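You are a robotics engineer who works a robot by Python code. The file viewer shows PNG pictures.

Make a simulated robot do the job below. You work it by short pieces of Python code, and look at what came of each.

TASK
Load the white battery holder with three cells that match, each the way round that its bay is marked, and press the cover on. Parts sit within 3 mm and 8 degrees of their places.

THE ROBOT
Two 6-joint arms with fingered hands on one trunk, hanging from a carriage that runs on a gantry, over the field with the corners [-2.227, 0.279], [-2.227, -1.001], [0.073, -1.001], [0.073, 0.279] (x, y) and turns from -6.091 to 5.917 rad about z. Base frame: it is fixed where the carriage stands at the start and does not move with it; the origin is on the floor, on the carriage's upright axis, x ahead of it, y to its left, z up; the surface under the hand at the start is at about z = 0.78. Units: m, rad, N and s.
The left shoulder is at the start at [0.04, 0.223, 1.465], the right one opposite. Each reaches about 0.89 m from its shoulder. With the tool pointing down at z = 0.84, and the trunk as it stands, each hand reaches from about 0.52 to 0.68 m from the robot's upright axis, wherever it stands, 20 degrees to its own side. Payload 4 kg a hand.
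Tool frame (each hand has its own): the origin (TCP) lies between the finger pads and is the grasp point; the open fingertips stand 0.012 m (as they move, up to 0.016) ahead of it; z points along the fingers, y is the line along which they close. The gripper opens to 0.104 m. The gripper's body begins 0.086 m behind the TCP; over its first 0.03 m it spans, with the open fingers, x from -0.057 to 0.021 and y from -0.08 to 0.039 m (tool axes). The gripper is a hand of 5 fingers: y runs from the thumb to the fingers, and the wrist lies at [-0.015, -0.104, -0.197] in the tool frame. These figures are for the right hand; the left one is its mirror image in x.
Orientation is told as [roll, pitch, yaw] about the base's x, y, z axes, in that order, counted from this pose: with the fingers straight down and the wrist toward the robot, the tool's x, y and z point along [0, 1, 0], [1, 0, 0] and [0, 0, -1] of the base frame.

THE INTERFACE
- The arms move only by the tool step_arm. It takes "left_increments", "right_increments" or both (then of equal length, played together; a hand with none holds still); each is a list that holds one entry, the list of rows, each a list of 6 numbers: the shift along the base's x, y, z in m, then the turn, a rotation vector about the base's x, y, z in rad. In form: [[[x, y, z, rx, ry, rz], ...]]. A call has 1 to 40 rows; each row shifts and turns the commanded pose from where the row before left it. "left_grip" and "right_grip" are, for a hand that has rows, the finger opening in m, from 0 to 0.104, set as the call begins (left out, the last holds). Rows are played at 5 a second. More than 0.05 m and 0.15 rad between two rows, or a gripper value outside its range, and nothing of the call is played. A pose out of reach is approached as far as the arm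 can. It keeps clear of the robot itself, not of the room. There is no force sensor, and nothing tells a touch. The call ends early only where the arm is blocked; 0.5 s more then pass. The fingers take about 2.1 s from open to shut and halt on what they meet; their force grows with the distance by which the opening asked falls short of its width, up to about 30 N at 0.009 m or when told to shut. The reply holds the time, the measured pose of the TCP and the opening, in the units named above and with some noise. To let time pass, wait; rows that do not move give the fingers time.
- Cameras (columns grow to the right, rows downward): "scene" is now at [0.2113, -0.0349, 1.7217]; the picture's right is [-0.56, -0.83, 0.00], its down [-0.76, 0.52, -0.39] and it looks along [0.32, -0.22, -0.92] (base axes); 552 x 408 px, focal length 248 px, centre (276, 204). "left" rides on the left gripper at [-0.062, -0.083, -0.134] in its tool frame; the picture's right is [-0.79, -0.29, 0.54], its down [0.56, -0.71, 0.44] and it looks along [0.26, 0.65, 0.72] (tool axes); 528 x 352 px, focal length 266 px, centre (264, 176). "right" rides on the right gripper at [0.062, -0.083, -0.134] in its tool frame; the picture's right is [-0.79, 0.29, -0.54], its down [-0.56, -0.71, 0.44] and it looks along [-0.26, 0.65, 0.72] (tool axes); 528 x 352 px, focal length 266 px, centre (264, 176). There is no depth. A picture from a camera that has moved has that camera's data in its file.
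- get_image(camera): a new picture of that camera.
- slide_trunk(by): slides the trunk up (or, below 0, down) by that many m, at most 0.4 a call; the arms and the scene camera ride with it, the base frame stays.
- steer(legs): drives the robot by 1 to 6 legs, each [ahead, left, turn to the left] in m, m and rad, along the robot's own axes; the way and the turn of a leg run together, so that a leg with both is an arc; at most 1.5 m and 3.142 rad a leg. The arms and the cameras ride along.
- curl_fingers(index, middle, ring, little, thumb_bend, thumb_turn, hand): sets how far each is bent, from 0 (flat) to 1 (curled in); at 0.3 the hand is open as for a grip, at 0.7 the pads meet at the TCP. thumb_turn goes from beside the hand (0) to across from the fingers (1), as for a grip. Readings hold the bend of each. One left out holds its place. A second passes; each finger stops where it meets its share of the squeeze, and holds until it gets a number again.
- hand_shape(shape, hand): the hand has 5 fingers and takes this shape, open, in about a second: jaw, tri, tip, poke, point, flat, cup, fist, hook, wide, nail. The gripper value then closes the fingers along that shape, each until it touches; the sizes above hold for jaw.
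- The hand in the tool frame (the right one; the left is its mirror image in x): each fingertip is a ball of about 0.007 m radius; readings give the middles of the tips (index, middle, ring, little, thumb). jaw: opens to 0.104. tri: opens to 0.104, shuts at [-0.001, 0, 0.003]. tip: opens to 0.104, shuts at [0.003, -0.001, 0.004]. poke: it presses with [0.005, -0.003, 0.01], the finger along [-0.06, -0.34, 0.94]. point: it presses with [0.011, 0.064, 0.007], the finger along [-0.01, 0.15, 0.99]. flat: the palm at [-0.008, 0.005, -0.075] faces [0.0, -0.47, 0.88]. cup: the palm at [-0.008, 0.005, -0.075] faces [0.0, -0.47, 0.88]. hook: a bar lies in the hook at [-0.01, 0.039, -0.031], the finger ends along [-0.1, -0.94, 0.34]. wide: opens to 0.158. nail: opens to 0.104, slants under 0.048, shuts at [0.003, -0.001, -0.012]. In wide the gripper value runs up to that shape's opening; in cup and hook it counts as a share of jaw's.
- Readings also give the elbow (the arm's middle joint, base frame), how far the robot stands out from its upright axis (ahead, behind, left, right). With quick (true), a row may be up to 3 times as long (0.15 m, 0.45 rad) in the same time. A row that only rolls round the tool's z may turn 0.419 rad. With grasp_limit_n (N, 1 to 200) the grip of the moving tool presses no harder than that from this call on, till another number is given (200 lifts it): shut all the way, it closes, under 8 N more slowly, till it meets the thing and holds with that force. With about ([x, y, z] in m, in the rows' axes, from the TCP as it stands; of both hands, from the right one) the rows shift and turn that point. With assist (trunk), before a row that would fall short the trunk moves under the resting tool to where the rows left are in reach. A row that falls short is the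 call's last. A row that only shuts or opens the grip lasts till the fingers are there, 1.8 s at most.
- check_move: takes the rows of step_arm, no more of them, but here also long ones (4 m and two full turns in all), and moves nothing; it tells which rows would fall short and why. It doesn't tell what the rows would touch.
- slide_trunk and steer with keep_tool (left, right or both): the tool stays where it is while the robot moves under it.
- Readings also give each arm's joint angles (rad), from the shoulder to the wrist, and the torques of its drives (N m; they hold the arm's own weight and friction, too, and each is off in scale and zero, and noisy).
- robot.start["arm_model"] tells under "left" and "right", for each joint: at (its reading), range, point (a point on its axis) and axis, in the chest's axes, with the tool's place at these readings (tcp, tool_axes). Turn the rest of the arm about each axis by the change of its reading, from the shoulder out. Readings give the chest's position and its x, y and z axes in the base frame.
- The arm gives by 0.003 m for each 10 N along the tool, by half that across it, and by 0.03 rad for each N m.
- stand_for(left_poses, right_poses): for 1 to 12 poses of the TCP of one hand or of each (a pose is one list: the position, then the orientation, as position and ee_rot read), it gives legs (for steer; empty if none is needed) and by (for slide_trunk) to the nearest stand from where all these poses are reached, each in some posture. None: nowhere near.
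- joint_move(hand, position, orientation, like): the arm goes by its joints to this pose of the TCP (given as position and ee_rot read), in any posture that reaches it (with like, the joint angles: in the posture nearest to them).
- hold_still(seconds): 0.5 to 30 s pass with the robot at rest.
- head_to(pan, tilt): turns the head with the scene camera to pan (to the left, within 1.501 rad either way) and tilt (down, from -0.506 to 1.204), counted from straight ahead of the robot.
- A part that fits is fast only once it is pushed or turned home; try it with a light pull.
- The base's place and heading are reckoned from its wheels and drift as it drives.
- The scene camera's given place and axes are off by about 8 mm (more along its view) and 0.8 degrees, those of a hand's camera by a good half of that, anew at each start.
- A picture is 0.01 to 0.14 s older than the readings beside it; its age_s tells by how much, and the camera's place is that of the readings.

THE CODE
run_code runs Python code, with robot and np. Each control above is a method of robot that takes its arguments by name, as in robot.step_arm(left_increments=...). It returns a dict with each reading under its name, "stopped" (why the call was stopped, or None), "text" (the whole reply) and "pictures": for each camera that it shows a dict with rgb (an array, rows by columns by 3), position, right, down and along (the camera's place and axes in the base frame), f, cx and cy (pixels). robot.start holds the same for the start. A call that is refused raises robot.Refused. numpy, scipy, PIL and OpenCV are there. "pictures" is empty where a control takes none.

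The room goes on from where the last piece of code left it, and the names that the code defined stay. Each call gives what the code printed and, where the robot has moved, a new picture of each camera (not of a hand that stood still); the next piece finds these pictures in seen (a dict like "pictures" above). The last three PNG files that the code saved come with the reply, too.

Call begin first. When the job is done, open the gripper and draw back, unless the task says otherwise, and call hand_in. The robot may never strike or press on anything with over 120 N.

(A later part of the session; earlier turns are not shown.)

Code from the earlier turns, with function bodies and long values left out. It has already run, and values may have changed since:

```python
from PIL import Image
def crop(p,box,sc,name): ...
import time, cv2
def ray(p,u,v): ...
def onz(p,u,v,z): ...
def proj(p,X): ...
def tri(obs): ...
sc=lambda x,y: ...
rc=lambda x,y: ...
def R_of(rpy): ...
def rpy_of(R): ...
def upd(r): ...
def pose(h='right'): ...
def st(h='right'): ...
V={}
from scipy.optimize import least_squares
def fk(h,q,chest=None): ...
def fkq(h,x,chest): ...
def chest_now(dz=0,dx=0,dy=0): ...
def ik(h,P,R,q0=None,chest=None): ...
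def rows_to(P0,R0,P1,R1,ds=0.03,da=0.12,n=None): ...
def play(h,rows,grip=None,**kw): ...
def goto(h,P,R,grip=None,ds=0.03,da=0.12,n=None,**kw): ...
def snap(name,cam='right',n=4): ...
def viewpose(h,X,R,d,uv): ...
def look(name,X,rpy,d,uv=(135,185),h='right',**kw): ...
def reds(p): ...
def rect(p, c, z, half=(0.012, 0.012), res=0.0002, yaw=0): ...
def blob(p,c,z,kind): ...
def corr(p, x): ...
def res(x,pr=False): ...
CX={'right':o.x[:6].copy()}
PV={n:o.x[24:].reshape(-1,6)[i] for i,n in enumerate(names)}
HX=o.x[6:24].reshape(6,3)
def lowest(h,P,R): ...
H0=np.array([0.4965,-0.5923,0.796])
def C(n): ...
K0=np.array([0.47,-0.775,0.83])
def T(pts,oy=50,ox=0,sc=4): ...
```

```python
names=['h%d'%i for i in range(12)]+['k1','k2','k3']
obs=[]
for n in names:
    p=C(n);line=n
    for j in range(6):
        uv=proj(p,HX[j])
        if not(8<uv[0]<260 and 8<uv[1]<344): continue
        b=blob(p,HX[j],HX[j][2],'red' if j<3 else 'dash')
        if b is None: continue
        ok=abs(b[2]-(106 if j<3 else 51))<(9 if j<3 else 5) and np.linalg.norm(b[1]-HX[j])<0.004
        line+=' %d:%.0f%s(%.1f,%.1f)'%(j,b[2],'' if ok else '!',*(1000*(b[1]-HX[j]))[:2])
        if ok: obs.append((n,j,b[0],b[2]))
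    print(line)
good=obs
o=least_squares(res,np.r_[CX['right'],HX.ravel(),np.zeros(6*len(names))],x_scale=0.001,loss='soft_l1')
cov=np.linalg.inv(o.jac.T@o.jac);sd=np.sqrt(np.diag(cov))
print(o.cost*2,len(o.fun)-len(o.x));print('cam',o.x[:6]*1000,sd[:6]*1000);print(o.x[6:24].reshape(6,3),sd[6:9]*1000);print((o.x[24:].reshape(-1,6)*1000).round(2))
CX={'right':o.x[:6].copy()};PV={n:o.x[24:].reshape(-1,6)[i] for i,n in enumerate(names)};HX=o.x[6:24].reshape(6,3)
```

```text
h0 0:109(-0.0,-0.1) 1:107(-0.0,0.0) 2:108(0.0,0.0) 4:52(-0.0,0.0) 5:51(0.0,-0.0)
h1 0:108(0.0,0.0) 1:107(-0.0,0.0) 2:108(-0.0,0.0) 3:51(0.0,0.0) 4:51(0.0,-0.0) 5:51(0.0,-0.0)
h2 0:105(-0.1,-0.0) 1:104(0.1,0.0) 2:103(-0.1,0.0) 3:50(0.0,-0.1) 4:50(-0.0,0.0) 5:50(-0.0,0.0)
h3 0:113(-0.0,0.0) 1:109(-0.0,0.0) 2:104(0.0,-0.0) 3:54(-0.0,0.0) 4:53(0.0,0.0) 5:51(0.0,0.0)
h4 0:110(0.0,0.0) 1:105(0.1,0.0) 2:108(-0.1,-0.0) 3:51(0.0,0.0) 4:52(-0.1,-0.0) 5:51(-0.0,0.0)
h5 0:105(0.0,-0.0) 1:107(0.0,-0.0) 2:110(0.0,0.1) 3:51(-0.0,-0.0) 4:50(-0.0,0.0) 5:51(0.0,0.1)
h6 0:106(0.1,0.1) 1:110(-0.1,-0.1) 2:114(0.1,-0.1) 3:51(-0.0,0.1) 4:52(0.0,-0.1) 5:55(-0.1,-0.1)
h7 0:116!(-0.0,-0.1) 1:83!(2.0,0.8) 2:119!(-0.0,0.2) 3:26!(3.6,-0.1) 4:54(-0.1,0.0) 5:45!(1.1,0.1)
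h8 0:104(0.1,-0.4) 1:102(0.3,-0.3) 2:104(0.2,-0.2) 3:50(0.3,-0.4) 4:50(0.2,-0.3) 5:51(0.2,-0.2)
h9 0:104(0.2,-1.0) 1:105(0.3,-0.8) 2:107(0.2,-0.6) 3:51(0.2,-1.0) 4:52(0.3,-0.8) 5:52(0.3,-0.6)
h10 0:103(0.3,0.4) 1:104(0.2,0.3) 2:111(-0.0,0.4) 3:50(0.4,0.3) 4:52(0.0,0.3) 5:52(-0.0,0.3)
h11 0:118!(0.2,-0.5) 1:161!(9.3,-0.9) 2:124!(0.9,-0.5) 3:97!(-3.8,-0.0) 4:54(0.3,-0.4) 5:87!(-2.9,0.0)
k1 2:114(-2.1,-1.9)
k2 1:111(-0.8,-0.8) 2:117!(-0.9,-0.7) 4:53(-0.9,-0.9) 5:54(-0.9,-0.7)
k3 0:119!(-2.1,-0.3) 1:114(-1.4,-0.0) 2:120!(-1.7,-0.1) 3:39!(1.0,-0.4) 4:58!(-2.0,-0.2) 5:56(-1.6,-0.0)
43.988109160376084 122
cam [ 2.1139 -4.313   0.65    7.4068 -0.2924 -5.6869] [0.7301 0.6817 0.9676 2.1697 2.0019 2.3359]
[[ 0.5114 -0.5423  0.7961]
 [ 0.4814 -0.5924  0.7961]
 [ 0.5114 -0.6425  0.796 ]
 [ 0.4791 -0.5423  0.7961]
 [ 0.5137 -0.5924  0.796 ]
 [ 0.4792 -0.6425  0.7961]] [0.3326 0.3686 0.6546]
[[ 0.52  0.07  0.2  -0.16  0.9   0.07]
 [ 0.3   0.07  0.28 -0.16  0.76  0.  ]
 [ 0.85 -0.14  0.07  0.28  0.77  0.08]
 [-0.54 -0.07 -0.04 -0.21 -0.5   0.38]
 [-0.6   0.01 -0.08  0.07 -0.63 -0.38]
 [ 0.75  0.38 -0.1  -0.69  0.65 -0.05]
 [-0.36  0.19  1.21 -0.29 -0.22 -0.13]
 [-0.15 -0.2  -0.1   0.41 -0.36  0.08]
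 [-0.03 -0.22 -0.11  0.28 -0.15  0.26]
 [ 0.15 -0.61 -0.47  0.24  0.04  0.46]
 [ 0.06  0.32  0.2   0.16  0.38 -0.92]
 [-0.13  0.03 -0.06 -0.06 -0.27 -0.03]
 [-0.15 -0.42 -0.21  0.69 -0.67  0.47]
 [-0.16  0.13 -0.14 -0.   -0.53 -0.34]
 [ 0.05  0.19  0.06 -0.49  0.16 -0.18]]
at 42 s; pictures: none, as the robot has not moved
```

```python
HC=np.array([0.4964,-0.5924,0.796])
OY={n:50 for n in names};OY.update(h4=30,h5=30,h6=30)
def T(pts,sc=4):
    X,e=tri([(C(n),x/sc-.5,OY[n]+y/sc-.5) for n,x,y in pts]);return X,e
L=[('spring0 tip',[('h8',270,327),('h9',92,603),('h3',527,286),('h2',284,358)]),
('spring2 tip',[('h8',360,849),('h9',400,1027),('h3',205,598),('h2',355,822)]),
('spring1 tip',[('h5',541,519),('h6',523,535),('h1',610,463),('h4',730,297)]),
('plate1 top in +y',[('h8',294,547),('h9',203,808),('h3',411,378),('h2',311,542)]),
('plate1 top in -y',[('h8',306,626),('h9',250,877),('h3',363,427),('h2',321,612)]),
('plate1 top out +y',[('h8',269,549),('h9',181,818),('h3',394,371),('h2',288,545)]),
('plate1 bot -y',[('h8',345,620),('h9',304,831),('h3',366,470)]),
('plate0 top in +y',[('h5',226,529),('h6',230,635),('h11',411,275),('h8',620,249),('h9',388,402)]),
('plate0 top in -y',[('h5',314,524),('h6',316,605),('h11',470,305),('h8',632,322),('h9',428,469)]),
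('wall out near +y',[('h11',108,347),('h5',108,923),('h6',280,1036),('h4',148,157),('h2',209,230)]),
('wall out near -y',[('h11',834,708),('h5',915,779),('h6',950,664),('h4',697,773),('h2',319,990),('h9',440,1169)]),
('wall out far +y',[('h11',322,238),('h5',95,493),('h6',75,648),('h9',392,275),('h2',625,221),('h3',831,381)]),
('wall out far -y',[('h11',848,540),('h5',868,467),('h6',803,394),('h9',806,932),('h3',443,930)]),
('flange near +y',[('h11',5,420),('h5',96,962),('h4',127,187),('h2',190,239)]),
('flange near -y',[('h11',812,793),('h5',919,805),('h4',683,810),('h2',302,1019),('h6',957,686)]),
('flange near -y bottom',[('h11',793,815),('k3',538,358)]),
('tab near -y',[('h11',466,745),('h5',632,954),('h4',373,624),('h2',130,689),('h8',138,679),('h9',158,927)]),
('tab far -y',[('h5',576,401),('h4',864,285),('h2',790,568),('h8',848,550),('h9',765,583),('h3',724,729)]),
('post top (bay0,+y,near)',[('h11',238,338),('h5',181,804),('h4',288,155),('h2',329,274),('h8',311,225),('h9',77,495)]),
('post top (bay2,-y,near)',[('h8',436,925),('h3',175,703),('h9',494,1067),('h2',426,896),('h4',727,675)]),
('post top (bay2,+y,near)',[('h8',402,740),('h3',322,550),('h9',395,923),('h2',400,722),('h4',619,542)]),
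]
for nm,pts in L:
    X,e=T(pts);print(nm,((X-HC)*1000).round(1),np.round(np.array(e)*1000,1))
```

```text
spring0 tip [-32.4  50.1  13.2] [0.3 0.4 0.1 0.4]
spring2 tip [-32.1 -50.2  14. ] [0.2 0.3 0.3 0.4]
spring1 tip [33.2 -0.1 11.4] [0.2 0.2 0.5 0.4]
plate1 top in +y [-31.6   7.4  24.3] [0.3 0.2 0.8 0.4]
plate1 top in -y [-31.6  -7.5  24.6] [0.5 0.3 0.3 0.1]
plate1 top out +y [-35.8   7.6  22.9] [0.4 0.1 0.5 0.4]
plate1 bot -y [-31.1  -7.4   2.2] [0.2 0.2 0.1]
plate0 top in +y [31.7 57.5 22. ] [0.2 0.4 0.4 0.2 0.2]
plate0 top in -y [31.5 42.7 23.1] [0.1 0.6 0.5 0.3 0.5]
wall out near +y [-42.1  80.4  13.6] [0.1 0.2 0.5 0.1 0.3]
wall out near -y [-41.4 -80.5  14.3] [0.4 0.2 0.6 0.9 0.9 0.5]
wall out far +y [42.2 80.3 13.3] [0.2 0.5 0.4 0.7 0.1 0.7]
wall out far -y [ 42.6 -80.4  13.4] [1.  0.3 0.1 0.6 1.4]
flange near +y [-49.2  87.5  -5.9] [0.2 0.2 0.2 0.1]
flange near -y [-48.8 -87.5  -5.2] [0.3 0.6 0.1 0.3 0.7]
flange near -y bottom [-48.9 -87.2 -14. ] [0. 0.]
tab near -y [-71.5 -11.7 -12.8] [0.1 0.3 0.1 0.1 0.1 0.1]
tab far -y [ 71.6 -11.2 -12.4] [0.7 0.3 0.  0.5 0.4 0.5]
post top (bay0,+y,near) [-22.   68.   16.1] [0.5 0.2 0.2 0.2 0.2 0.7]
post top (bay2,-y,near) [-22.5 -68.5  13. ] [0.3 0.2 0.2 0.1 0.2]
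post top (bay2,+y,near) [-22.  -31.5  14.7] [0.2 0.9 0.7 0.5 0.3]
at 42 s; pictures: none, as the robot has not moved
```

```python
goto('right',[0.48,-0.55,0.96],R_of([0,0.2,0.4]))
c2=np.array([0.57,-0.365,0.797]);c1=np.array([0.60,-0.22,0.797])
for nm,X,rpy,d in [('c2a',c2,(0,0.3,0.3),0.25),('c2b',c2,(0,0.1,1.2),0.26),('c1a',c1,(0,0.0,1.2),0.26),('c1b',c1,(0,0.1,0.5),0.26)]:
    R=R_of(rpy);P,dd=viewpose('right',X,R,d,(140,180))
    q,e,m=ik('right',P,R);print(nm,P,round(e,4),round(m,2),lowest('right',P,R),q)
```

```text
goto err mm [-0.2 -0.9  3.6] mrad [ 4.  2. -2.]
c2a [ 0.5913 -0.447   0.89  ] 0.0 0.09 [ 0.6468 -0.4397  0.861 ] [ 0.5835 -0.3096  0.      1.0811 -0.1994 -1.3423 -0.1742]
c2b [ 0.6404 -0.4202  0.8966] 0.0 0.2 [ 0.6702 -0.3693  0.8791] [ 0.8721 -0.2004  0.      0.6637  0.3618 -1.2911 -1.1344]
c1a [ 0.6668 -0.2843  0.8935] 0.0212 0.04 [ 0.6969 -0.2328  0.8818] [ 1.0509 -0.3606  0.      0.248   0.4053 -0.8915 -1.1161]
c1b [ 0.6183 -0.3075  0.8966] 0.0318 0.0 [ 0.6739 -0.2879  0.8791] [ 0.7325 -0.4014  0.      0.7655 -0.0296 -1.0526 -0.3181]
at 44 s; pictures: scene, right
```

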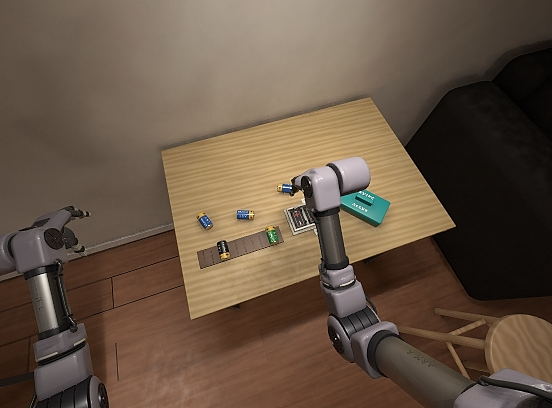

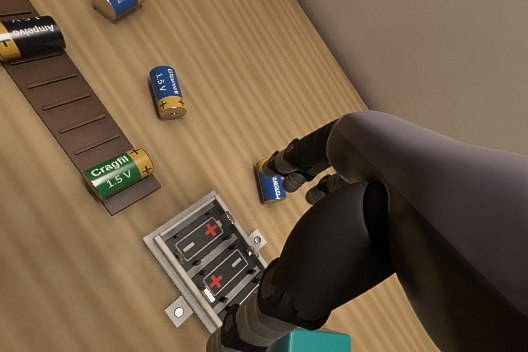

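```python
snap('c2c')
look('c2a',c2,(0,0.3,0.4),0.25,(140,180))
look('c2b',c2,(0,0.1,1.2),0.26,(140,180))
for n in ['c2a','c2b']: crop(V[n],(0,0,280,280),4,n+'.png')
```

```text
goto err mm [ 99.3  87.9 -52.9] mrad [-30.  76.  -2.]
c2a [0. 0. 0.] [ 0.5994 -0.4445  0.89  ]
goto err mm [-1.8  0.  -2.6] mrad [ 4. -5. -3.]
c2b [0. 0. 0.] [ 0.6404 -0.4202  0.8966]
at 48 s; pictures: scene, right, c2a.png, c2b.png
```

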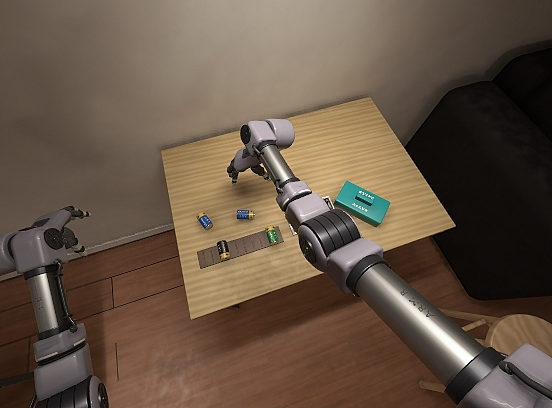

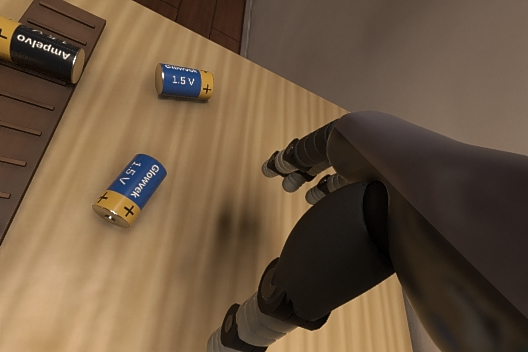

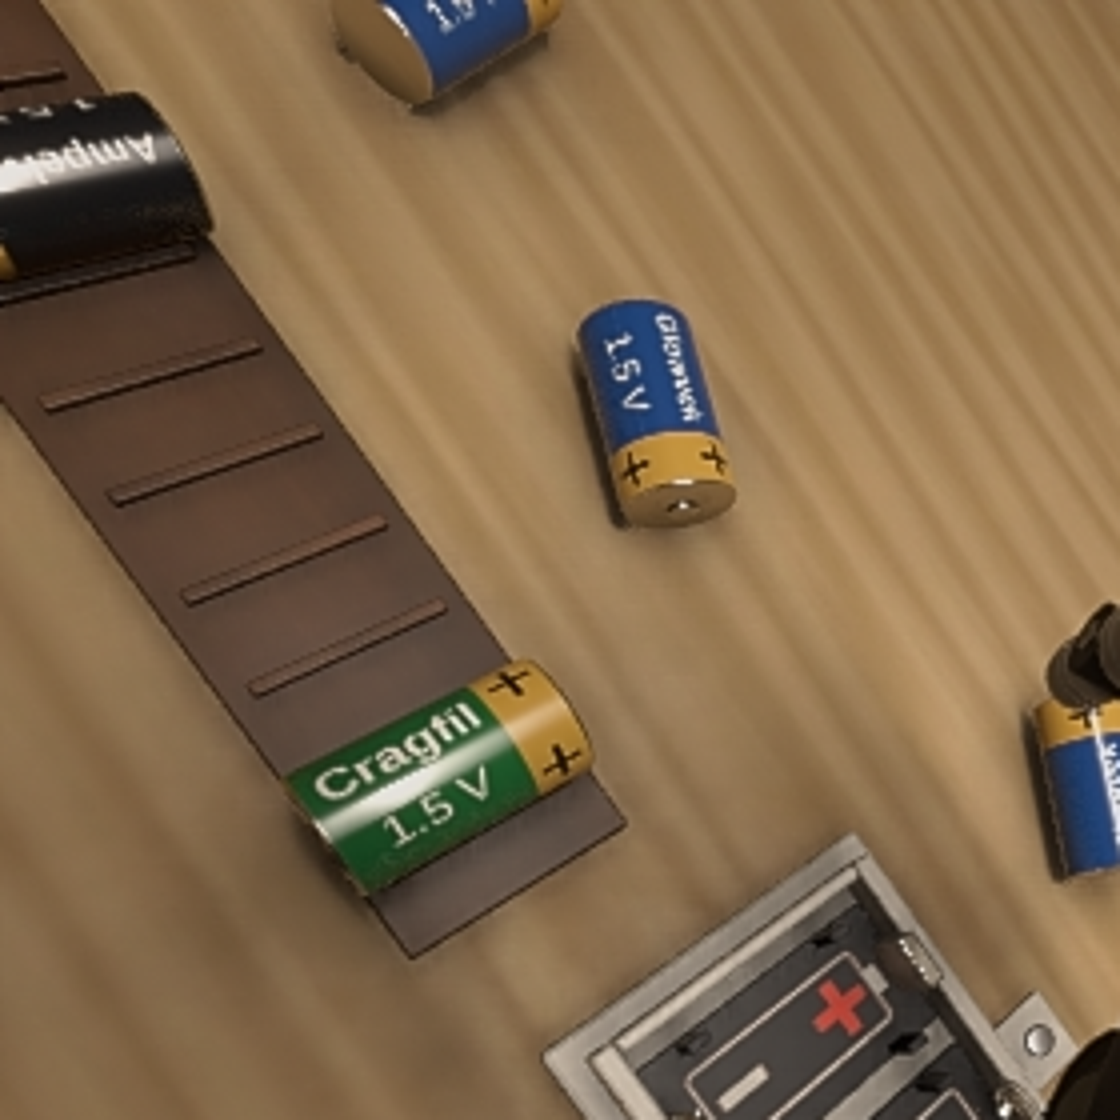

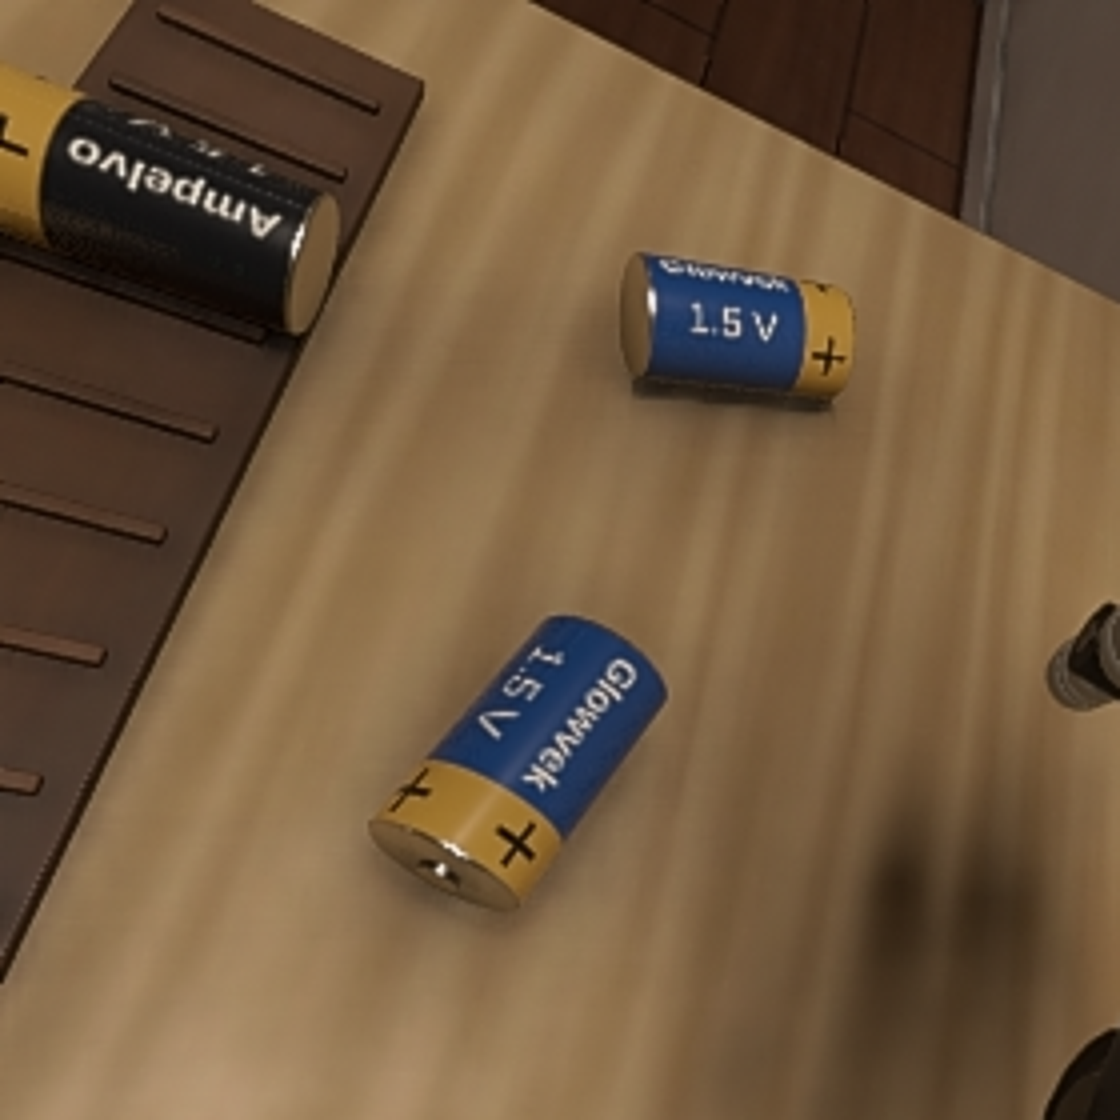

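```python
from scipy import ndimage as ndi
def axis_of(yaw,pit): return np.array([np.cos(yaw)*np.cos(pit),np.sin(yaw)*np.cos(pit),np.sin(pit)])
def band_outline(p,c,a,r,s0,s1,n=24):
    d=np.array(p['position'])-c;dn=d-(d@a)*a;D=np.linalg.norm(dn);e1=dn/D;e2=np.cross(a,e1)
    th=np.arccos(r/D);t=np.linspace(-th,th,n)
    ring=r*(np.cos(t)[:,None]*e1+np.sin(t)[:,None]*e2)
    return proj(p,np.vstack([c+s0*a+ring,(c+s1*a+ring)[::-1]]))
def polydist(poly,pts):
    A=poly;B=np.roll(poly,-1,0);E=B-A
    W=pts[:,None]-A[None];t=np.clip((W*E).sum(-1)/((E*E).sum(-1)+1e-12),0,1)
    D=W-t[...,None]*E;dd=np.linalg.norm(D,axis=-1);i=dd.argmin(1);k=np.arange(len(pts))
    area=np.sum(A[:,0]*B[:,1]-A[:,1]*B[:,0])
    sg=np.sign(E[i,0]*W[k,i,1]-E[i,1]*W[k,i,0])*-np.sign(area)
    return dd[k,i]*sg
def blue_contour(p,uv,hull=False,rad=70):
    im=p['rgb'].astype(np.float32);u0=max(0,int(uv[0])-rad);v0=max(0,int(uv[1])-rad)
    sub=im[v0:int(uv[1])+rad,u0:int(uv[0])+rad]
    sc=cv2.resize(sub[...,2]-sub[...,0],None,fx=4,fy=4,interpolation=cv2.INTER_LINEAR)
    m=(sc>8).astype(np.uint8);n,lab,stt,cc=cv2.connectedComponentsWithStats(m)
    keep=np.isin(lab,[i for i in range(1,n) if stt[i,4]>250 and np.linalg.norm(cc[i]/4+[u0,v0]-uv)<45])
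    keep=ndi.binary_fill_holes(ndi.binary_closing(keep,iterations=8))
    cs,_=cv2.findContours(keep.astype(np.uint8),cv2.RETR_EXTERNAL,cv2.CHAIN_APPROX_NONE)
    c=max(cs,key=len)[:,0,:].astype(float)
    return (c[::3]+.5)/4-.5+[u0,v0]
def overlay(p,polys,box,sc,name=None,pts=None):
    im=cv2.resize(p['rgb'][box[1]:box[3],box[0]:box[2]],None,fx=sc,fy=sc,interpolation=cv2.INTER_CUBIC)
    for pl in polys:
        col=(0,255,0)
        if isinstance(pl,tuple): pl,col=pl
        q=((np.array(pl)-box[:2]+.5)*sc-.5)
        cv2.polylines(im,[np.round(q*16).astype(np.int32)],True,col,1,cv2.LINE_AA,4)
    if pts is not None:
        for q in (np.array(pts)-box[:2]+.5)*sc-.5: cv2.circle(im,tuple(np.round(q).astype(int)),1,(255,0,255),-1)
    if name: Image.fromarray(im).save(name)
    return im
def ring(p,c,a,r,s,n=40):
    e1=np.cross(a,[0.01,0.02,1]);e1/=np.linalg.norm(e1);e2=np.cross(a,e1);t=np.linspace(0,2*np.pi,n)
    return proj(p,c+s*a+r*(np.cos(t)[:,None]*e1+np.sin(t)[:,None]*e2))
# c = centre of the minus face
def fitcell(vs,c,yaw,free=True,r=0.0165,Lb=0.044):
    a=axis_of(yaw,0)
    cont={n:blue_contour(C(n),proj(C(n),c+0.02*a)) for n in vs};cams={n:C(n) for n in vs}
    def f(x):
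        return np.concatenate([polydist(band_outline(cams[n],x[:3],axis_of(x[3],0),x[4],0,x[5]),cont[n]) for n in vs]+([] if free else [[(x[4]-r)*1e5,(x[5]-Lb)*1e5]]))
    o=least_squares(f,np.r_[c,yaw,r,Lb],x_scale=[.001]*3+[.03,.001,.001],loss='cauchy',f_scale=0.5)
    return o.x,np.median(np.abs(o.fun)),cont
vs=['h0','h2','h3','h5','h7','h9','h11']
x3,e,cont=fitcell(vs,np.array([0.607,-0.575,0.797]),1.2);print(x3,e)
ims=[]
for n in vs[:6]:
    p=C(n);a=axis_of(x3[3],0);u,v=proj(p,x3[:3]+0.03*a).astype(int);u=max(u,45);v=max(v,45)
    ims.append(overlay(p,[band_outline(p,x3[:3],a,x3[4],0,x3[5]),(ring(p,x3[:3],a,x3[4],0.059),(255,0,0))],np.array([u-45,v-45,u+45,v+45]),5,pts=cont[n]))
Image.fromarray(np.vstack([np.hstack(ims[:3]),np.hstack(ims[3:])])).save('a.png')
```

```text
[ 0.6102 -0.5644  0.7981  1.1004  0.0146  0.041 ] 0.27413871146780716
at 48 s; pictures: a.png
```

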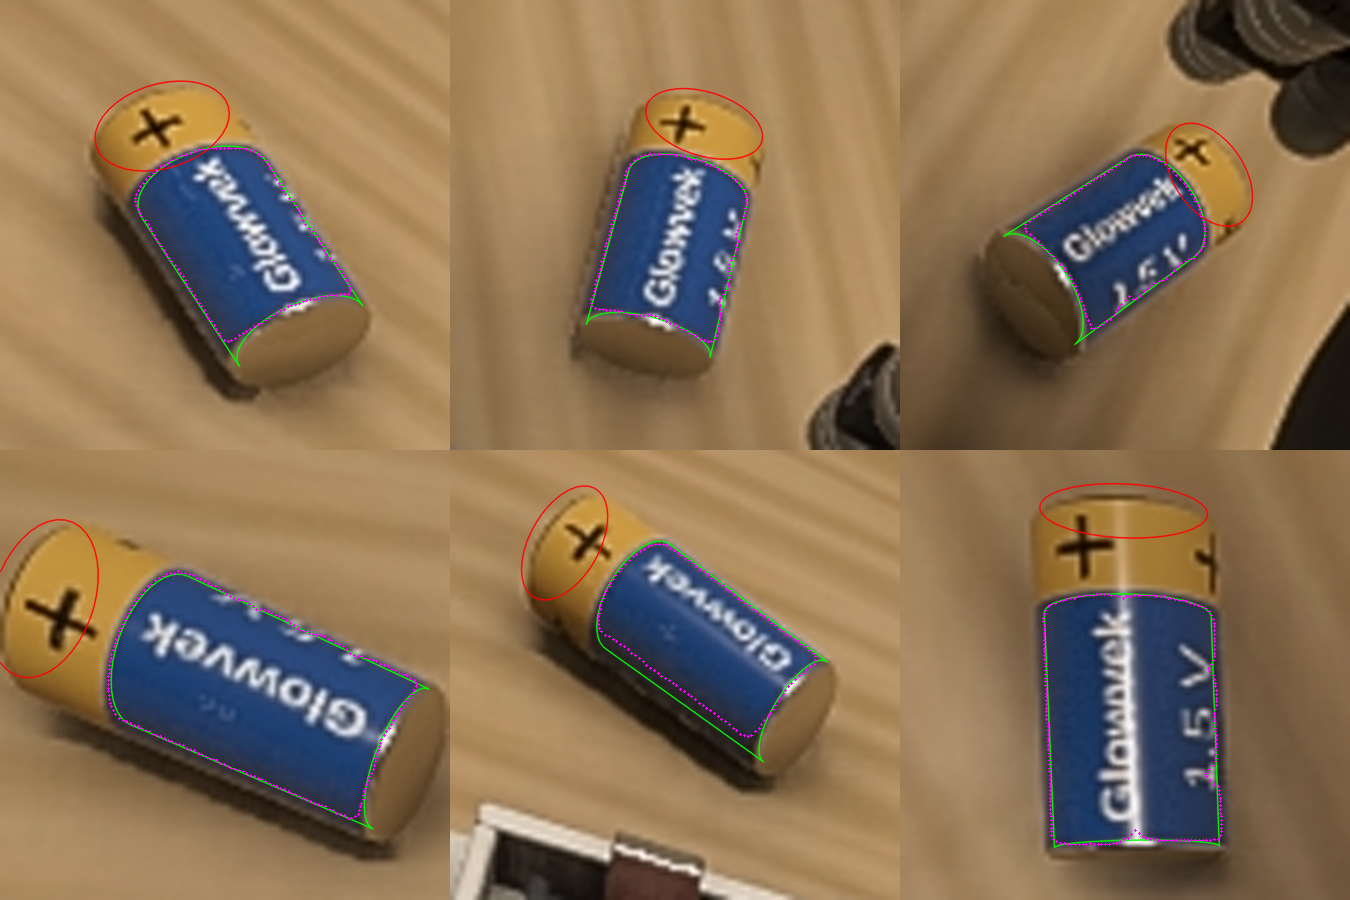

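```python
def cell_edges(p,c,a,r,L,Lb,n=14):
    # c centre of body; returns list of (uv, normal)
    d=np.array(p['position'])-c;dn=d-(d@a)*a;D=np.linalg.norm(dn);e1=dn/D;e2=np.cross(a,e1)
    th=np.arccos(r/D);curves=[]
    def arc(s,t): return c+s*a+r*(np.cos(t)[:,None]*e1+np.sin(t)[:,None]*e2)
    ss=np.linspace(-L/2+0.003,L/2-0.003,2*n)
    for sg in(1,-1): curves.append(c+ss[:,None]*a+r*(np.cos(th)*e1+sg*np.sin(th)*e2))
    t=np.linspace(-th*.85,th*.85,n)
    curves.append(arc(-L/2+Lb,t))
    for sg in (1,-1):
        vis=sg*(d@a)>L/2+0.02
        curves.append(arc(sg*L/2,np.pi+np.linspace(-th,th,n)*.85) if vis else arc(sg*L/2,t))
    U=[];N=[]
    for cv in curves:
        uv=proj(p,cv);tg=np.gradient(uv,axis=0);tg/=np.linalg.norm(tg,axis=1)[:,None]
        U.append(uv);N.append(np.stack([-tg[:,1],tg[:,0]],1))
    return U,N
def edge_search(p,U,N,w=2.5,sig=0.6):
    im=cv2.GaussianBlur(p['rgb'].astype(np.float32),(0,0),sig)
    ts=np.arange(-w-.5,w+.51,0.125)
    Q=(U[:,None,:]+ts[None,:,None]*N[:,None,:]).astype(np.float32)
    S=cv2.remap(im,Q[...,0],Q[...,1],cv2.INTER_CUBIC)
    G=np.linalg.norm(S[:,8:]-S[:,:-8],axis=-1);tt=ts[4:-4]
    i=(G*np.exp(-0.5*(tt/(w*1.2))**2)).argmax(1)
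    g=G[np.arange(len(U)),i];ok=(i>0)&(i<len(tt)-1)&(g>6)&(U[:,0]>2)&(U[:,1]>2)&(U[:,0]<p['rgb'].shape[1]-3)&(U[:,1]<p['rgb'].shape[0]-3)
    return U+tt[i][:,None]*N,ok
def fitcell(cams,x0,free,ws=(4,2.5,1.5,1.5),masks=None):
    # x: cx,cy,cz,yaw,pitch,r,L,Lb
    x=np.array(x0,float);free=list(free);scl=np.array([.001]*3+[.03,.03,.001,.001,.001])
    def E(p,x):
        U,N=cell_edges(p,x[:3],axis_of(x[3],x[4]),*x[5:]);return np.vstack(U),np.vstack(N)
    for w in ws:
        T_=[]
        for k,p in enumerate(cams):
            U,N=E(p,x);Q,ok=edge_search(p,U,N,w)
            if masks and masks[k] is not None: ok&=masks[k](U)
            T_.append((Q,ok,N))
        def f(y):
            z=x.copy();z[free]=y
            return np.concatenate([(((E(p,z)[0]-Q)*N).sum(1))[ok] for p,(Q,ok,N) in zip(cams,T_)]+[(y-np.array(x0)[free])/scl[free]*0.05])
        o=least_squares(f,x[free],x_scale=scl[free],loss='cauchy',f_scale=0.5);x[free]=o.x
    return x,float(np.median(np.abs(o.fun)))
def showcell(cams,x,name,half=45,sc=5):
    ims=[]
    for p in cams:
        u,v=proj(p,x[:3]).astype(int);H,W=p['rgb'].shape[:2];u=np.clip(u,half,W-half);v=np.clip(v,half,H-half)
        U,N=cell_edges(p,x[:3],axis_of(x[3],x[4]),*x[5:])
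        ims.append(overlay(p,[],np.array([u-half,v-half,u+half,v+half]),sc,pts=np.vstack(U)))
    while len(ims)>3 and len(ims)%3: ims.append(ims[0]*0)
    Image.fromarray(np.vstack([np.hstack(ims[i:i+3]) for i in range(0,len(ims),3)])).save(name)
cams=[C(n) for n in vs]
x3,e=fitcell(cams,np.r_[x3[:3]+0.028*axis_of(1.1,0),1.1,0,0.0165,0.059,0.043],[0,1,2,3,5,6,7]);print(x3,e)
showcell(cams[:6],x3,'a.png')
```

```text
[ 0.623  -0.5396  0.7956  1.1037  0.      0.0162  0.0578  0.0429] 0.23418502794469784
at 48 s; pictures: a.png
```

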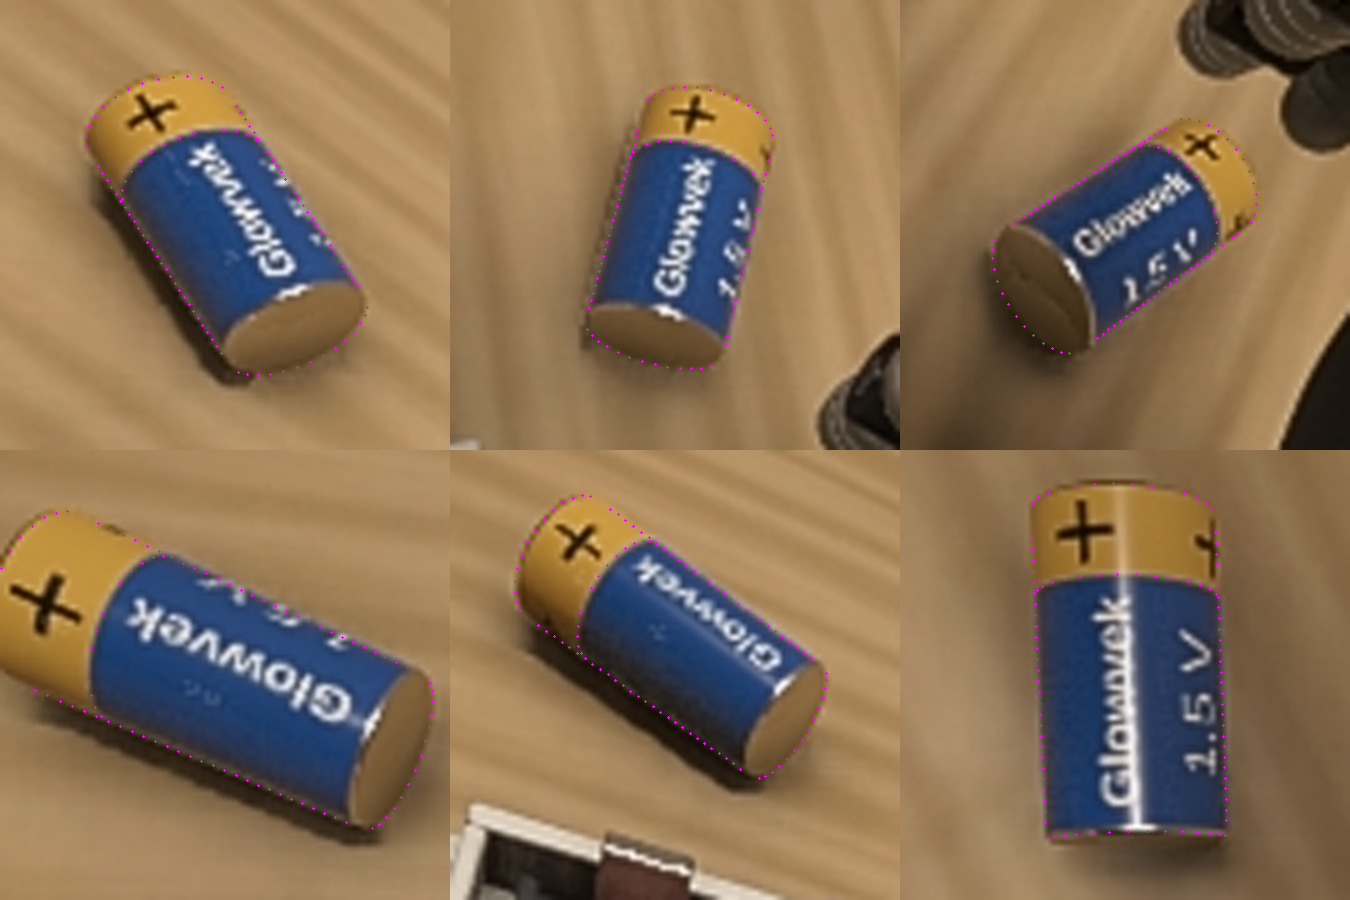

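```python
def zoom(n,X,half=18,sc=12,marks=()):
    p=C(n);u,v=proj(p,X).round().astype(int);H,W=p['rgb'].shape[:2];u=np.clip(u,half,W-half);v=np.clip(v,half,H-half)
    return overlay(p,[proj(p,m) for m in marks],np.array([u-half,v-half,u+half,v+half]),sc)
def tile(ims,name,k=3):
    ims=list(ims)
    while len(ims)>k and len(ims)%k: ims.append(ims[0]*0)
    Image.fromarray(np.vstack([np.hstack(ims[i:i+k]) for i in range(0,len(ims),k)])).save(name)
S2=HC+[-0.033,-0.05,0.0135];S0_=HC+[-0.033,0.05,0.0135];S1=HC+[0.033,0,0.0135]
tile([zoom('h8',S0_),zoom('h9',S0_),zoom('h3',S2),zoom('h8',S2),zoom('h2',S2),zoom('h11',S0_),zoom('h11',S1),zoom('h6',S1),zoom('h4',S1)],'a.png')
Pl=HC+[-0.032,0,0.015];Pl0=HC+[0.032,0.05,0.015]
tile([zoom('h8',Pl),zoom('h9',Pl),zoom('h3',Pl),zoom('h11',Pl0),zoom('h4',Pl0),zoom('h6',Pl0)],'b.png')
```

```text
at 48 s; pictures: a.png, b.png
```

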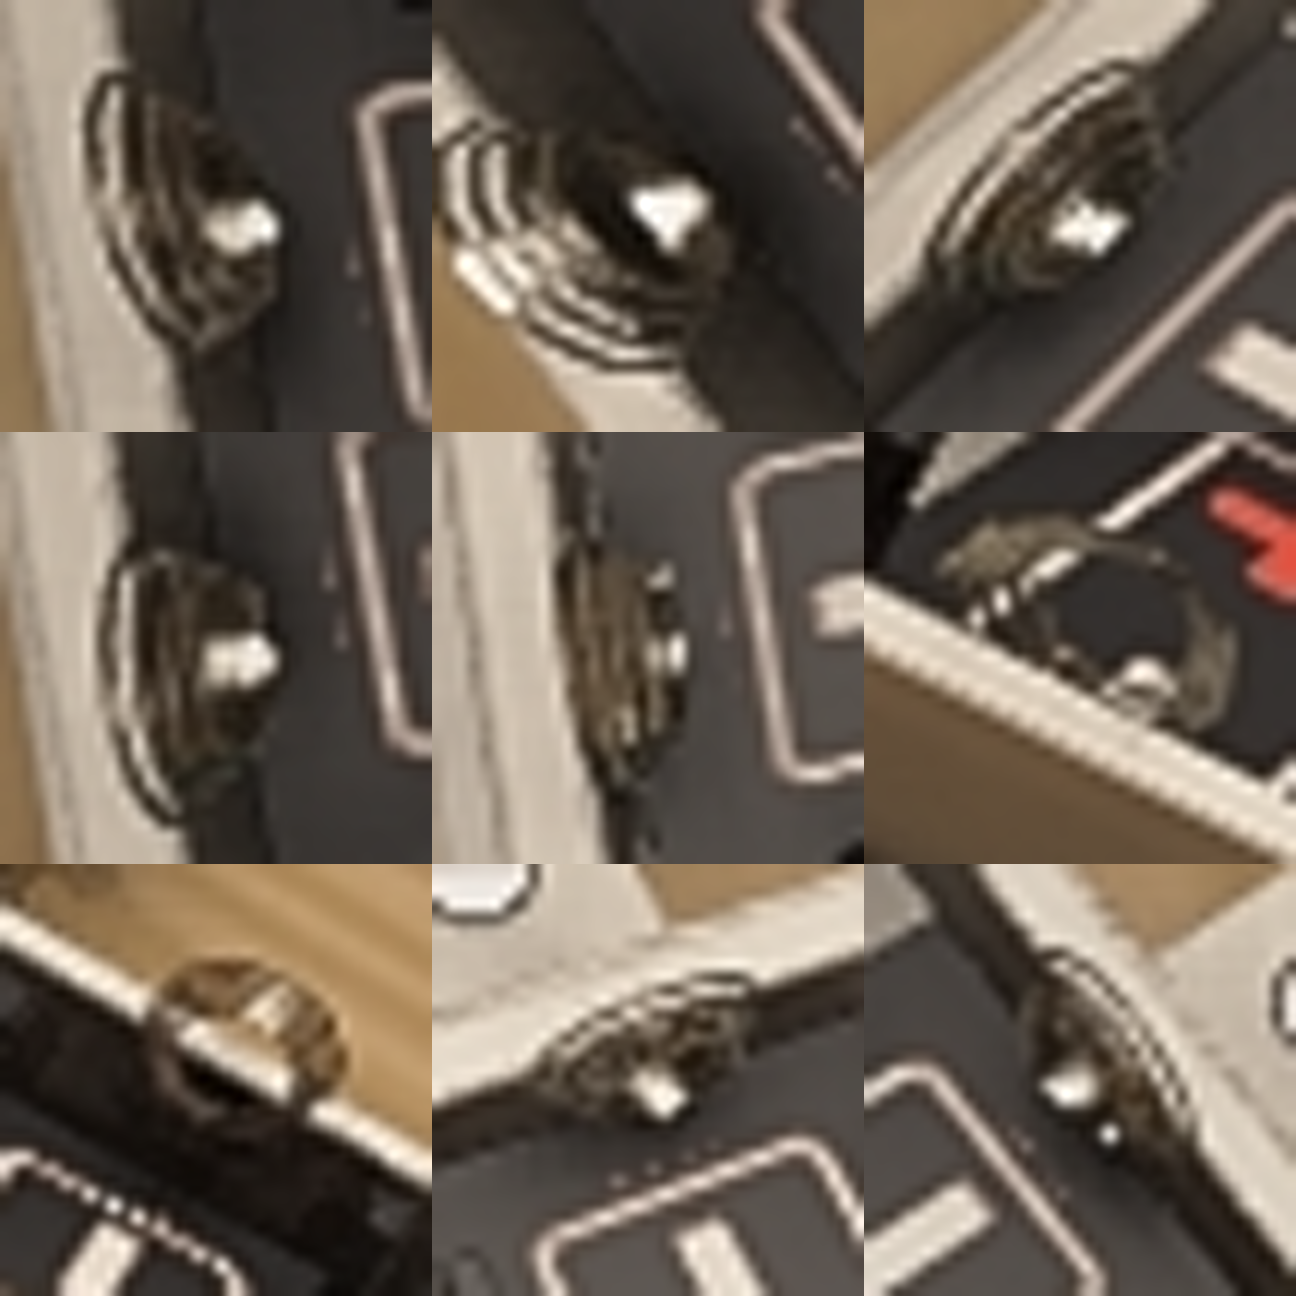

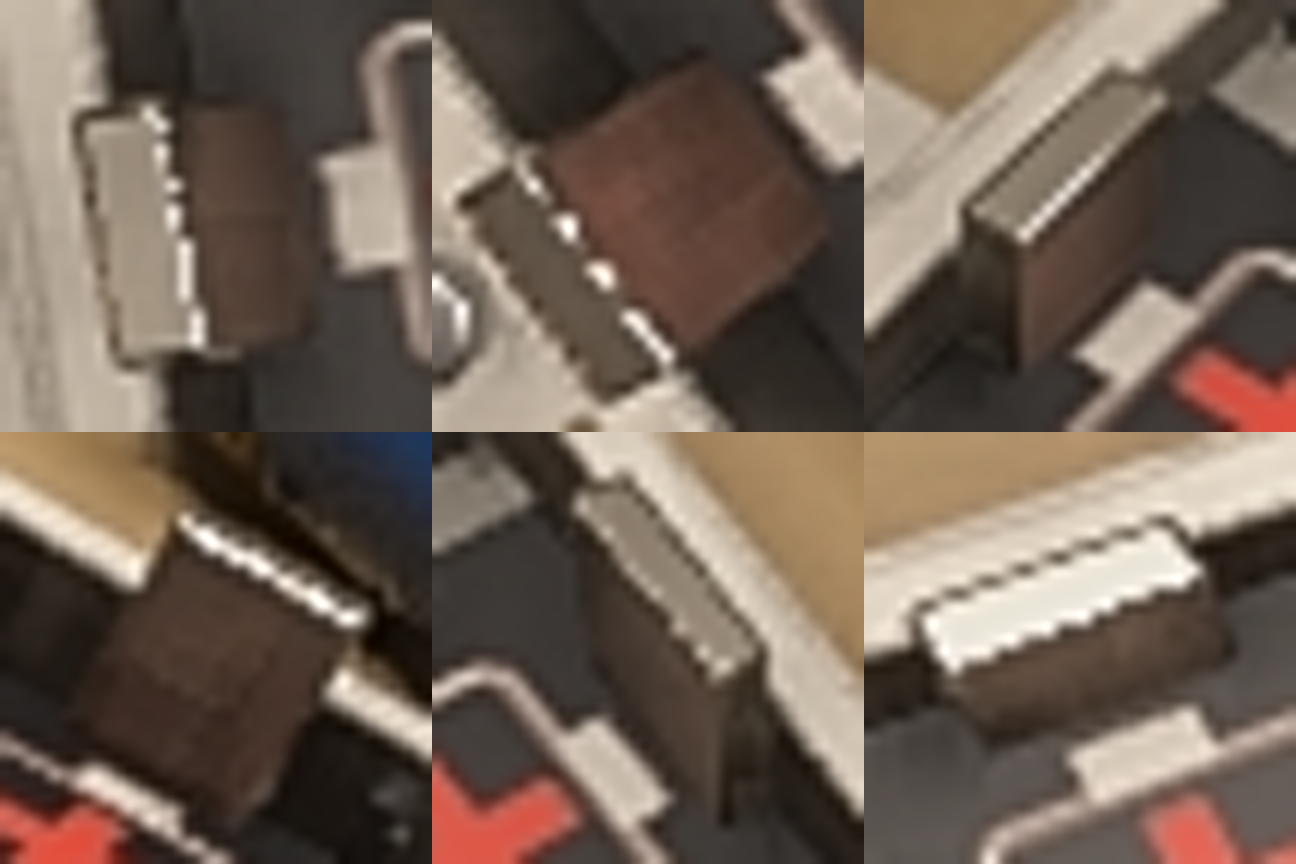

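```python
def ring3(c,r,a=np.array([1.,0,0]),n=40):
    e1=np.cross(a,[0.0,0.0,1]);e1/=np.linalg.norm(e1);e2=np.cross(a,e1);t=np.linspace(0,2*np.pi,n)
    return c+r*(np.cos(t)[:,None]*e1+np.sin(t)[:,None]*e2)
def sp(j,x1=0.0305,x2=0.0365,z=0.0165):
    sg=1 if j==1 else -1;y=0.05-0.05*j
    return [ring3(HC+[sg*x1,y,z],0.0055),ring3(HC+[sg*x2,y,z],0.009)]
tile([zoom(n,sp(j)[0].mean(0),marks=sp(j)) for n,j in [('h8',0),('h9',0),('h3',2),('h8',2),('h2',2),('h2',0),('h11',1),('h8',1),('h4',1)]],'a.png')
for n in ['h1','h2','h3','h4','h8','h9','h10']: print(n,((C(n)['position']-HC)*1000).round(0))
```

```text
h1 [-33. -26. 280.]
h2 [  1. -46. 282.]
h3 [  36. -100.  269.]
h4 [-39. -60. 264.]
h8 [ 32.  -7. 252.]
h9 [ 90.  17. 248.]
h10 [-48.  71. 226.]
at 48 s; pictures: a.png
```

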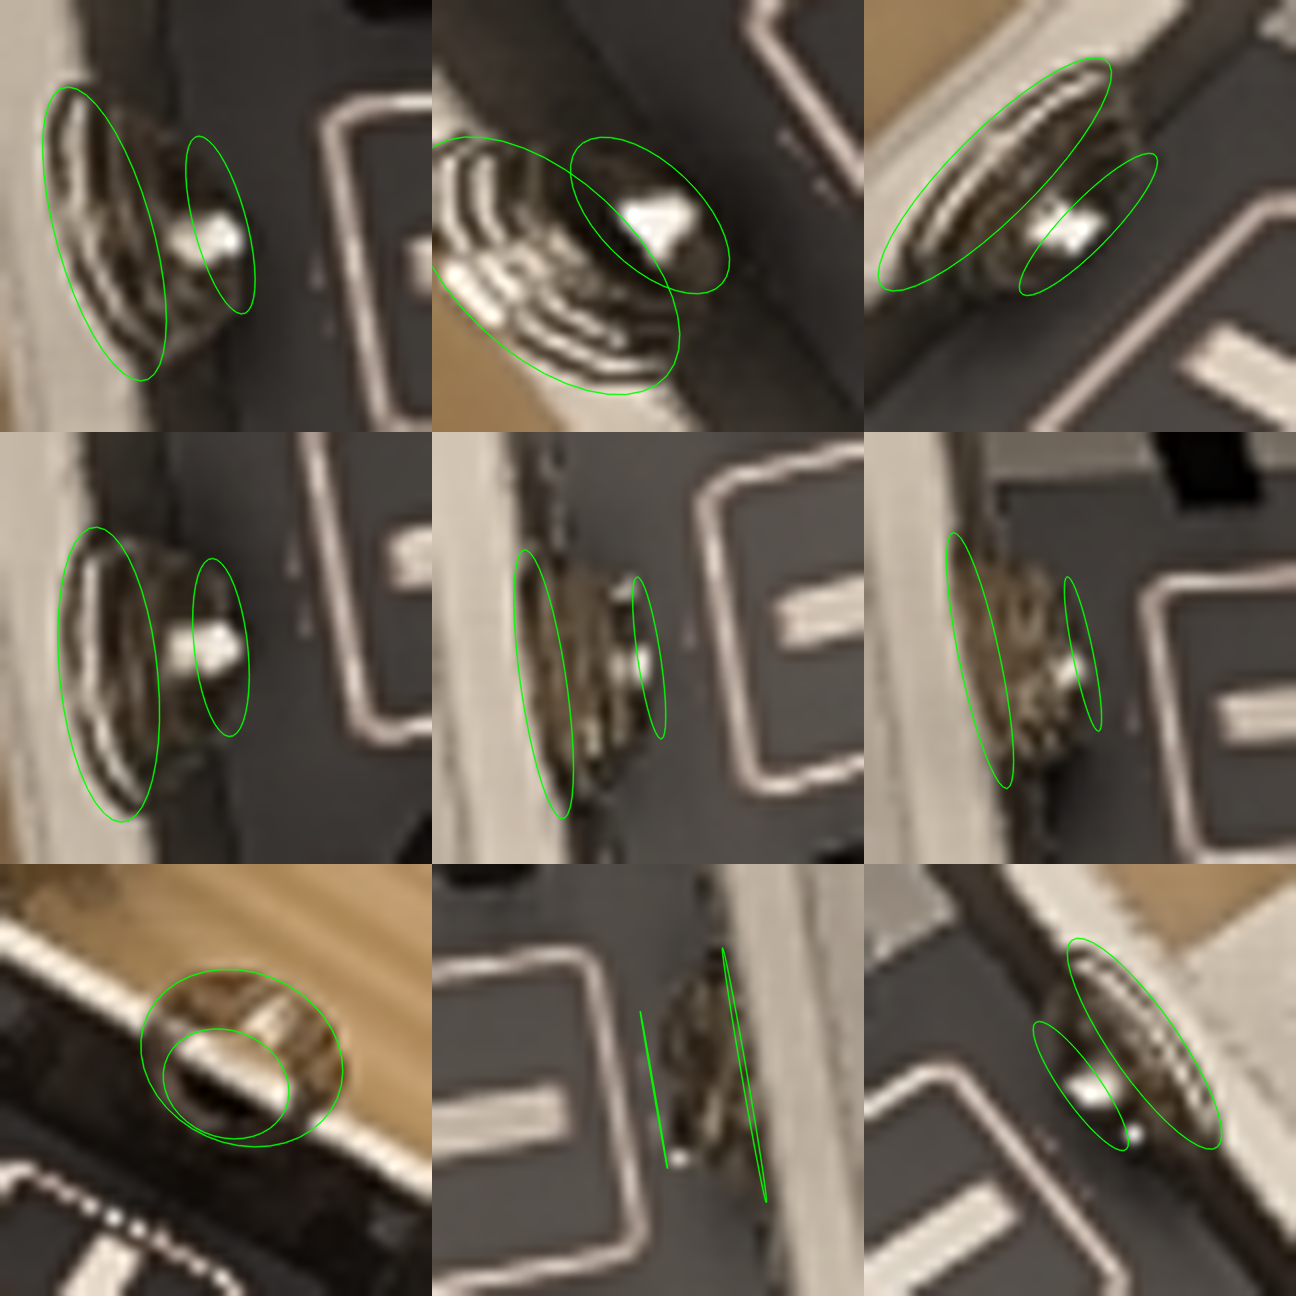

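```python
CELL=[0.0163,0.058,0.043]
p=C('c2b');g=lambda x,y:onz(p,x/4,y/4,0.797)
a,b=g(610,660),g(445,865);c0=(a+b)/2;print(c0,np.arctan2(*(b-a)[1::-1]))
cams=[C(n) for n in ['c2a','c2b','c2c']]
x2,e=fitcell(cams,np.r_[c0,np.arctan2(*(b-a)[1::-1]),0,CELL],[0,1,2,3],ws=(6,4,2.5,1.5));print(x2,e)
showcell(cams,x2,'a.png')
a,b=g(637,315),g(835,343);c0=(a+b)/2
cams=[C(n) for n in ['c2b']]
x1,e=fitcell(cams,np.r_[c0[:2],0.796,np.arctan2(*(b-a)[1::-1]),0,CELL],[0,1,3],ws=(6,4,2.5,1.5));print(x1,e)
showcell(cams,x1,'b.png')
def chk(h,poses):
    P0,R0=pose(h);rows=[]
    for P,R in poses:
        rows+=rows_to(P0,R0,P,R,n=1);P0,R0=np.array(P),R
    r=robot.check_move(**{h+'_increments':[rows]});print(r['text'])
for nm,x,sg in [('c3',x3,-1),('c2',x2,1),('c1',x1,1)]:
    psi=x[3]+sg*np.pi/2;print(nm,psi)
    chk('right',[([0.55,-0.55,0.9],R_of([0,0,0.8])),(x[:3]+[0,0,0.08],R_of([0,0,psi])),(x[:3],R_of([0,0,psi]))])
for y in [0.05,0,-0.05]:
    chk('right',[(HC+[0,y,0.1],R_of([0,0,np.pi/2])),(HC+[0,y,0.015],R_of([0,0,np.pi/2]))])
```

```text
[ 0.569  -0.3681  0.797 ] -1.931078329516724
[ 0.5687 -0.3641  0.785  -1.9224  0.      0.0163  0.058   0.043 ] 0.46406769035997586
[ 0.5904 -0.2323  0.796   0.3345  0.      0.0163  0.058   0.043 ] 0.46294269971638025
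c3 -0.4670581170834762
every row is in reach
right fingertips at the last pose, as now bent (base frame): [[0.681, -0.554, 0.791], [0.672, -0.573, 0.79], [0.663, -0.592, 0.794], [0.648, -0.612, 0.812], [0.572, -0.511, 0.792]]
c2 -0.35155951510154737
right hand would fall short: row 2, 3 (row 2: the arm would meet the robot's body; short by 0.136 m and 0.82 rad; no clear posture reaches the last pose from here; with assist the robot looks for a place from which the rows are in reach)
right fingertips at the last pose, as now bent (base frame): [[0.628, -0.372, 0.781], [0.622, -0.392, 0.78], [0.615, -0.412, 0.784], [0.602, -0.433, 0.802], [0.514, -0.342, 0.782]]
c1 1.9052529789216501
right hand would fall short: row 2, 3 (row 2: the arm is stretched; short by 0.067 m and 0.227 rad; the last pose is in reach with the trunk moved by -0.3 m; with assist the robot looks for a place from which the rows are in reach)
right fingertips at the last pose, as now bent (base frame): [[0.562, -0.179, 0.792], [0.582, -0.171, 0.791], [0.602, -0.164, 0.795], [0.626, -0.16, 0.813], [0.611, -0.286, 0.793]]
every row is in reach
right fingertips at the last pose, as now bent (base frame): [[0.487, -0.482, 0.807], [0.508, -0.481, 0.806], [0.529, -0.481, 0.81], [0.553, -0.486, 0.828], [0.497, -0.599, 0.808]]
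every row is in reach
right fingertips at the last pose, as now bent (base frame): [[0.487, -0.532, 0.807], [0.508, -0.531, 0.806], [0.529, -0.531, 0.81], [0.553, -0.536, 0.828], [0.497, -0.649, 0.808]]
every row is in reach
right fingertips at the last pose, as now bent (base frame): [[0.487, -0.582, 0.807], [0.508, -0.581, 0.806], [0.529, -0.581, 0.81], [0.553, -0.586, 0.828], [0.497, -0.699, 0.808]]
at 48 s; pictures: scene, a.png, b.png
```

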